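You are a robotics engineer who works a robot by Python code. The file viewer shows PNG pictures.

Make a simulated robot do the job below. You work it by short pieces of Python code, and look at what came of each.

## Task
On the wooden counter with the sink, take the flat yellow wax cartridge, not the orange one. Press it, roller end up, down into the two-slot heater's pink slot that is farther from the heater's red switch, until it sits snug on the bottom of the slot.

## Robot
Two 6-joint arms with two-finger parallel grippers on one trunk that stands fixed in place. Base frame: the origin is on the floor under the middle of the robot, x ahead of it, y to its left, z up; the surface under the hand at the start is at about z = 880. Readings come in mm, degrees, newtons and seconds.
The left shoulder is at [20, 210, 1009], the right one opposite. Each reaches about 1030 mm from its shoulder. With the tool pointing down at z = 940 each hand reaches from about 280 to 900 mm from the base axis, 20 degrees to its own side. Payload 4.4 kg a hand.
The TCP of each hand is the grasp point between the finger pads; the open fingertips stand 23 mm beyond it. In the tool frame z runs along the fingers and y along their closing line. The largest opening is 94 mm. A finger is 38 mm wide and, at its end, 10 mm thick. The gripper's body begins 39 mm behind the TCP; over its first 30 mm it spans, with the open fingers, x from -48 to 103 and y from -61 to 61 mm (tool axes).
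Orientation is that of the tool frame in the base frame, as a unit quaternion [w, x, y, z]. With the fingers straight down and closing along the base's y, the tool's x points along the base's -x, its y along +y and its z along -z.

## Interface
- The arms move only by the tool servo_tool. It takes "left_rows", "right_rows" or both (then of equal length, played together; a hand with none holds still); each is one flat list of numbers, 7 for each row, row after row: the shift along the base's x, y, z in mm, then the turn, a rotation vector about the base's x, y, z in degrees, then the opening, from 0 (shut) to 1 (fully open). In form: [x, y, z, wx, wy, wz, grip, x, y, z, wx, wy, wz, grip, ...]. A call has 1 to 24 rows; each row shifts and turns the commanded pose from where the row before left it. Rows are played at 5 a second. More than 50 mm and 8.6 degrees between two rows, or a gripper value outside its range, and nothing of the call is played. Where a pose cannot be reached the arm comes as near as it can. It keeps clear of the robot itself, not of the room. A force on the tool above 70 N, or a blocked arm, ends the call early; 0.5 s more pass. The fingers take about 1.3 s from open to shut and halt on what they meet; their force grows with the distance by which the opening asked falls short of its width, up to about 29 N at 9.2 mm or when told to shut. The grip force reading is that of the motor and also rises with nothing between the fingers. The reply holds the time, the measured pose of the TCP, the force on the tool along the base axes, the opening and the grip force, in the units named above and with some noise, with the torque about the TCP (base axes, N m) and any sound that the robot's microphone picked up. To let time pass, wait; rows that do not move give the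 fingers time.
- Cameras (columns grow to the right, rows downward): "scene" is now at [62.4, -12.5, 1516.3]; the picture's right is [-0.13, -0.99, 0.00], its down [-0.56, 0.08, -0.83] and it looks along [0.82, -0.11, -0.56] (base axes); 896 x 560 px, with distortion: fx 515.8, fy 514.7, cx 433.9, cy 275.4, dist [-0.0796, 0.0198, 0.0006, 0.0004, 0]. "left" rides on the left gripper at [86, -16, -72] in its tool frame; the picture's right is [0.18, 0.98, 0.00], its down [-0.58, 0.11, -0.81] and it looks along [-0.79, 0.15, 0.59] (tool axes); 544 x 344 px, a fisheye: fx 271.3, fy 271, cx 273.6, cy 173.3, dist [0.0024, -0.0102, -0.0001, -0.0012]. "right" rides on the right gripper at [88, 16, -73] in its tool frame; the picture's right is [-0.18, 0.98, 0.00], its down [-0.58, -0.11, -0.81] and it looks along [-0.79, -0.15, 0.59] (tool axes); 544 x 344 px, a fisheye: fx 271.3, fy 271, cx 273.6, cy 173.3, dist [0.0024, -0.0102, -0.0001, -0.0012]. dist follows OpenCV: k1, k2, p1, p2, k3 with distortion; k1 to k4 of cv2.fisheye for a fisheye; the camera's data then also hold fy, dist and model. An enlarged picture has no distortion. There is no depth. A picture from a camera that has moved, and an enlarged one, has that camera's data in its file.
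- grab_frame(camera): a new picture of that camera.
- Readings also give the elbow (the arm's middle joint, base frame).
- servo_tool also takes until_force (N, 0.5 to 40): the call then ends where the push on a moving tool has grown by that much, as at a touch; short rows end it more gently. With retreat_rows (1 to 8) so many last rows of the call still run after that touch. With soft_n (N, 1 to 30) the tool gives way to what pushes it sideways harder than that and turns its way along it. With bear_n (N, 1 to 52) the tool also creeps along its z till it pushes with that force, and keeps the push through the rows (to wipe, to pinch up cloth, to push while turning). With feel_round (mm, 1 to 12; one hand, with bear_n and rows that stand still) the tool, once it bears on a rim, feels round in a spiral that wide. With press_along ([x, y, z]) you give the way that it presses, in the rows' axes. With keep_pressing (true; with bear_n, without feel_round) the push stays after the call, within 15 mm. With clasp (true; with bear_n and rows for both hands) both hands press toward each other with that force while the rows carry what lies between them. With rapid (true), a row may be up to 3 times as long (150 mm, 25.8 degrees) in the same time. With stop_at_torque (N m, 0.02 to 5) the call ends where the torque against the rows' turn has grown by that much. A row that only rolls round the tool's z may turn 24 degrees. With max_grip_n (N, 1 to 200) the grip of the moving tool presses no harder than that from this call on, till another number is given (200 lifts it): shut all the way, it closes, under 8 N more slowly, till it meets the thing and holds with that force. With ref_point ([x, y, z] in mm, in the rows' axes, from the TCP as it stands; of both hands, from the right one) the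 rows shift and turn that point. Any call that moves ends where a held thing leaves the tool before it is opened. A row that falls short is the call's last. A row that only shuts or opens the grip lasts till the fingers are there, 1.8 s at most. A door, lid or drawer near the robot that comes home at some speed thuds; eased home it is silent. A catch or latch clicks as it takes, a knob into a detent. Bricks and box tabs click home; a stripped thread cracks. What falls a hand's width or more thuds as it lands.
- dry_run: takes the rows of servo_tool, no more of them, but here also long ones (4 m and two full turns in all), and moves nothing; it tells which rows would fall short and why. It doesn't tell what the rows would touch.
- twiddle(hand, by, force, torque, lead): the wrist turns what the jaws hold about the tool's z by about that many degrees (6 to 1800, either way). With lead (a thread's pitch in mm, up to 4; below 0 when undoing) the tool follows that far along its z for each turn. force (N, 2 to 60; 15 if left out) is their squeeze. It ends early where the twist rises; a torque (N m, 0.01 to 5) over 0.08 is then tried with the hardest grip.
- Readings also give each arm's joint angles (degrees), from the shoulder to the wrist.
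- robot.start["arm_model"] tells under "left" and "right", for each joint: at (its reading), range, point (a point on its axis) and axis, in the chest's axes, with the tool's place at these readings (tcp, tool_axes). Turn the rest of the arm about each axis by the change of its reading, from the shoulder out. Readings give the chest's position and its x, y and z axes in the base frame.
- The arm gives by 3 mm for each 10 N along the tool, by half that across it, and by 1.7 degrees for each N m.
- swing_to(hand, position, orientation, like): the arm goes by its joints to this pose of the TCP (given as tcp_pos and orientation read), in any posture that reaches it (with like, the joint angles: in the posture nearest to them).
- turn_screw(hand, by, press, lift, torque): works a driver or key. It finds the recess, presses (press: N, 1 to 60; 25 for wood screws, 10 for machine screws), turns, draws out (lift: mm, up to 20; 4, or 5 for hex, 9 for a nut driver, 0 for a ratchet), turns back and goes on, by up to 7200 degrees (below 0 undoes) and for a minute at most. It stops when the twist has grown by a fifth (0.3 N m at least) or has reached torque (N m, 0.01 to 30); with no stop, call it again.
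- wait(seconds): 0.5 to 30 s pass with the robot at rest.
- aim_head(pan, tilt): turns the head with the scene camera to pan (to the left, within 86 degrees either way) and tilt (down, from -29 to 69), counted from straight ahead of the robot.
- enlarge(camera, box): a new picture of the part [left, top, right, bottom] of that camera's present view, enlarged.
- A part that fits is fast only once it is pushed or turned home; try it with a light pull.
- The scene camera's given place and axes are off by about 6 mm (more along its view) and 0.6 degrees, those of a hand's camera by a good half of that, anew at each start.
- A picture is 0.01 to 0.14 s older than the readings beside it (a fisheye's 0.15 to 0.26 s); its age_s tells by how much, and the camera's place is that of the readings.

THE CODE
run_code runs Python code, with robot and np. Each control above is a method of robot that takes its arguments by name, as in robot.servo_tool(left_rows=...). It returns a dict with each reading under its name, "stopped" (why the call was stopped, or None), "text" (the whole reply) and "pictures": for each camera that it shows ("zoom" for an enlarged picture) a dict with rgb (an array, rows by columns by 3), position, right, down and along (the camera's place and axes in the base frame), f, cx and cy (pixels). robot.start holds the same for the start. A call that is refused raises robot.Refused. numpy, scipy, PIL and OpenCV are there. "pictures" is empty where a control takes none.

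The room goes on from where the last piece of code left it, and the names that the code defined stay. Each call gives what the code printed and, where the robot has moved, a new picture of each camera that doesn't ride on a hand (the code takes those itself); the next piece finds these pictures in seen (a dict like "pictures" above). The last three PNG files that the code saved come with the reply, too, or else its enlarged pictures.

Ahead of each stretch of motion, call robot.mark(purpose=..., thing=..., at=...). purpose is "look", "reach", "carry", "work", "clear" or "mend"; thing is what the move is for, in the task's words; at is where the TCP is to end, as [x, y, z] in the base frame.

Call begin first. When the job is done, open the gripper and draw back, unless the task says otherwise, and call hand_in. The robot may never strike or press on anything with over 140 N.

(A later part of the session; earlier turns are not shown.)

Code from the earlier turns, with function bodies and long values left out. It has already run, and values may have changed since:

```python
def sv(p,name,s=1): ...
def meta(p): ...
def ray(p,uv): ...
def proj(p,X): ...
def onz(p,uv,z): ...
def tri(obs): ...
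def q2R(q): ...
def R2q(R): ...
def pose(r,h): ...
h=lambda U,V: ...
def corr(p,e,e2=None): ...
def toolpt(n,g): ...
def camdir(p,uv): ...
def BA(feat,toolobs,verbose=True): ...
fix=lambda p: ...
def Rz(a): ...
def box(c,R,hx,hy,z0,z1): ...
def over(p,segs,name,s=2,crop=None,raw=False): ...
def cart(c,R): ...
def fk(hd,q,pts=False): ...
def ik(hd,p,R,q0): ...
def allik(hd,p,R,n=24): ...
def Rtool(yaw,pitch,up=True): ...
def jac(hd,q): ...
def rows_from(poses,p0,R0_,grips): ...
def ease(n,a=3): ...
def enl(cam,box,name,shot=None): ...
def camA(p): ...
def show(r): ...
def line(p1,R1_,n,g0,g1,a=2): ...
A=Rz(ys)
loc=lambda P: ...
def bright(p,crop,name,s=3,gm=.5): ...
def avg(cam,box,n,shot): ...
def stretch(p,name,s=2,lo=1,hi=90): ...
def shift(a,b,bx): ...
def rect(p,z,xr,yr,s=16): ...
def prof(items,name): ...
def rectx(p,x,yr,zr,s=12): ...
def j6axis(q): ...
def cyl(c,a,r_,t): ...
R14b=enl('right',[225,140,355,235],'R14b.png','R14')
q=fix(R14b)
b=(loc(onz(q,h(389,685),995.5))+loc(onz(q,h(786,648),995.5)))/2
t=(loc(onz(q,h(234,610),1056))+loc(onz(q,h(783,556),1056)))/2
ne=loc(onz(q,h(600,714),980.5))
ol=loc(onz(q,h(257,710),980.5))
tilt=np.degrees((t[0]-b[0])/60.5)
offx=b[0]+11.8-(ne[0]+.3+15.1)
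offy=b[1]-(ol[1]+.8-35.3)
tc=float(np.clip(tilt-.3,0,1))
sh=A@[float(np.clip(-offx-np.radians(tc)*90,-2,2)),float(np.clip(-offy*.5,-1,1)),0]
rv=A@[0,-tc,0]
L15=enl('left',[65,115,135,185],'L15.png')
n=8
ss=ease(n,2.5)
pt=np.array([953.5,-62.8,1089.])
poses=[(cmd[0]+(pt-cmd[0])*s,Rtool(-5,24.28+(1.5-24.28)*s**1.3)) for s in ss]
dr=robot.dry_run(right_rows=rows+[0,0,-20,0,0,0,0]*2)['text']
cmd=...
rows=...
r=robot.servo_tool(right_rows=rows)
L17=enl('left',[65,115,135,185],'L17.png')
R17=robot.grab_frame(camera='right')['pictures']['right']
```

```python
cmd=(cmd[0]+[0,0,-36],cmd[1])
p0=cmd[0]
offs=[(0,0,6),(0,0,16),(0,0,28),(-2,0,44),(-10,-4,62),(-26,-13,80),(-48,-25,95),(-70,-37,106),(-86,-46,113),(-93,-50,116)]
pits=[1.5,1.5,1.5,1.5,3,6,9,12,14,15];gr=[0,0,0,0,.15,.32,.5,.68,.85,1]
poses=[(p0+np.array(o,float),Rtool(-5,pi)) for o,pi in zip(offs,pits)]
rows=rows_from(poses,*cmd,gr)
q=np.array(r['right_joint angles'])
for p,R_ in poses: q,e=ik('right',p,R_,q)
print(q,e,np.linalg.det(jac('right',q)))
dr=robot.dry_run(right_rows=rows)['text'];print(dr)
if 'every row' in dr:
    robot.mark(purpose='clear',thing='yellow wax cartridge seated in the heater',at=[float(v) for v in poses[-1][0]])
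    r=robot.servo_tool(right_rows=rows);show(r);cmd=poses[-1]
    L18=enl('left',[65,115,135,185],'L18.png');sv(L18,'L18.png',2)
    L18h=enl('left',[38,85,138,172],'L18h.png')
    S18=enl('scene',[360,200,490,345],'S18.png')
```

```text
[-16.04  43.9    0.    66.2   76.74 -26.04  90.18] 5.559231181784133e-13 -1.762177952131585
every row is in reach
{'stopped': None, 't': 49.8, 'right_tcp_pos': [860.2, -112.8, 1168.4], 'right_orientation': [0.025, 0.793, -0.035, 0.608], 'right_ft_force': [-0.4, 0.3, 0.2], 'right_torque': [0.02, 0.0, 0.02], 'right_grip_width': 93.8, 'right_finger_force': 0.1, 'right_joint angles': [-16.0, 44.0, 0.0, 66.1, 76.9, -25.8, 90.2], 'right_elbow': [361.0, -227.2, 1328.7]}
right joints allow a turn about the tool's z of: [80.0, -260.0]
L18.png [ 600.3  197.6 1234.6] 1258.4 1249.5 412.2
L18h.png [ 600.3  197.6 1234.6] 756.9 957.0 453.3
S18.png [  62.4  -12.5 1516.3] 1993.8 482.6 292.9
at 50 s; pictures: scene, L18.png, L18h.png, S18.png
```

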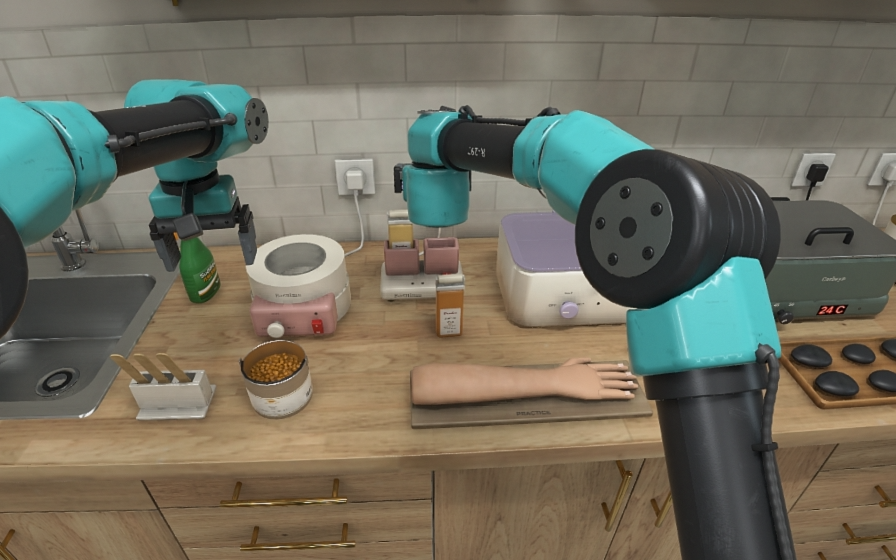

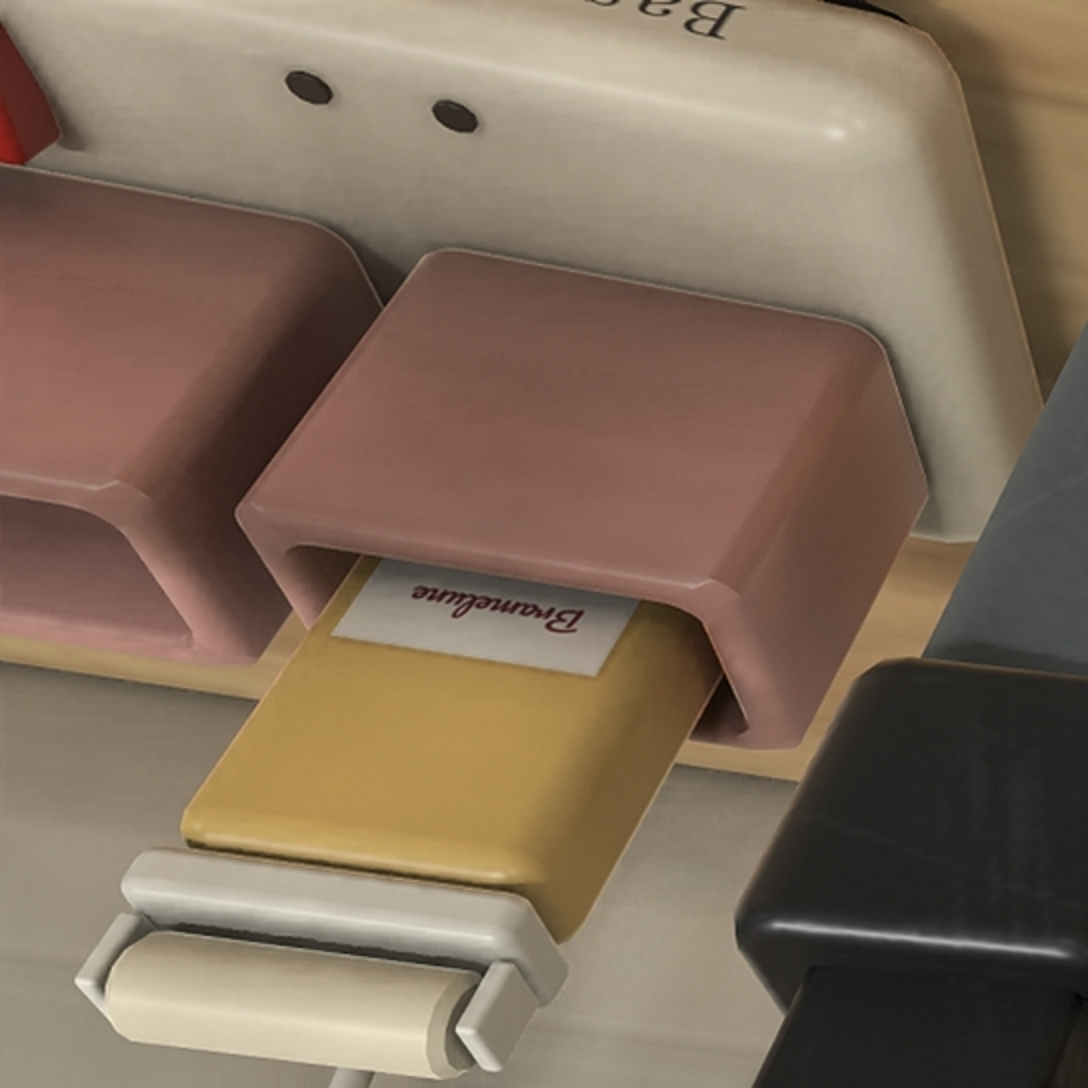

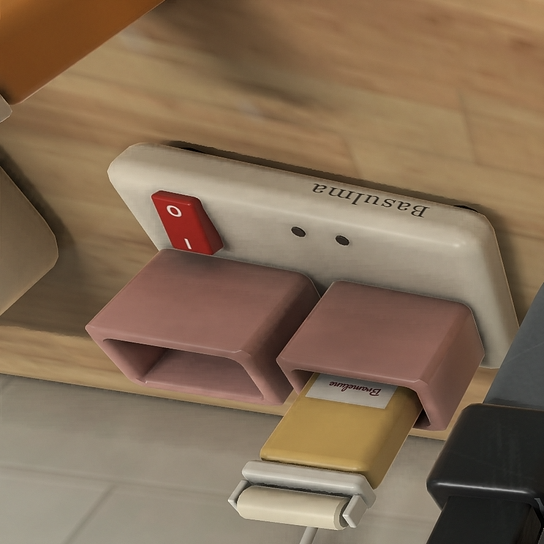

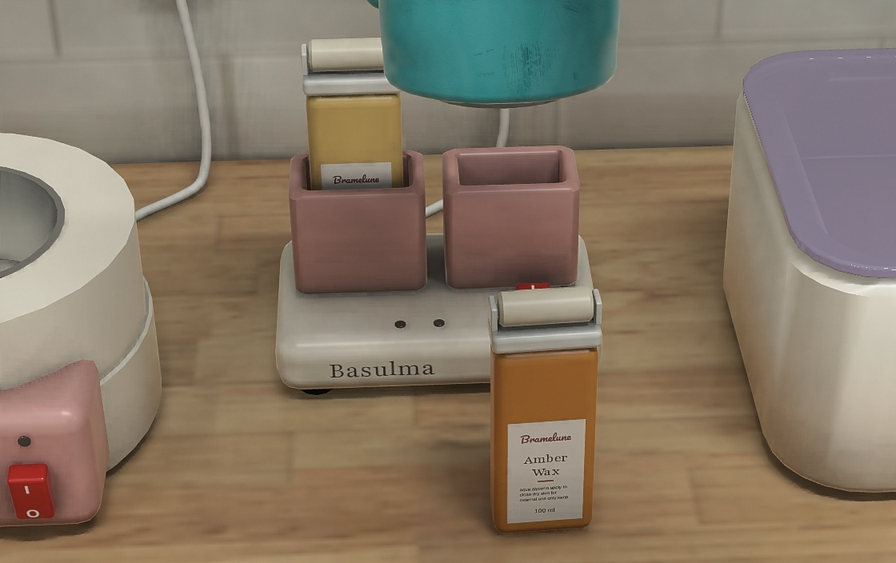

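Request:
hand_in()

```text
Handed in.
```

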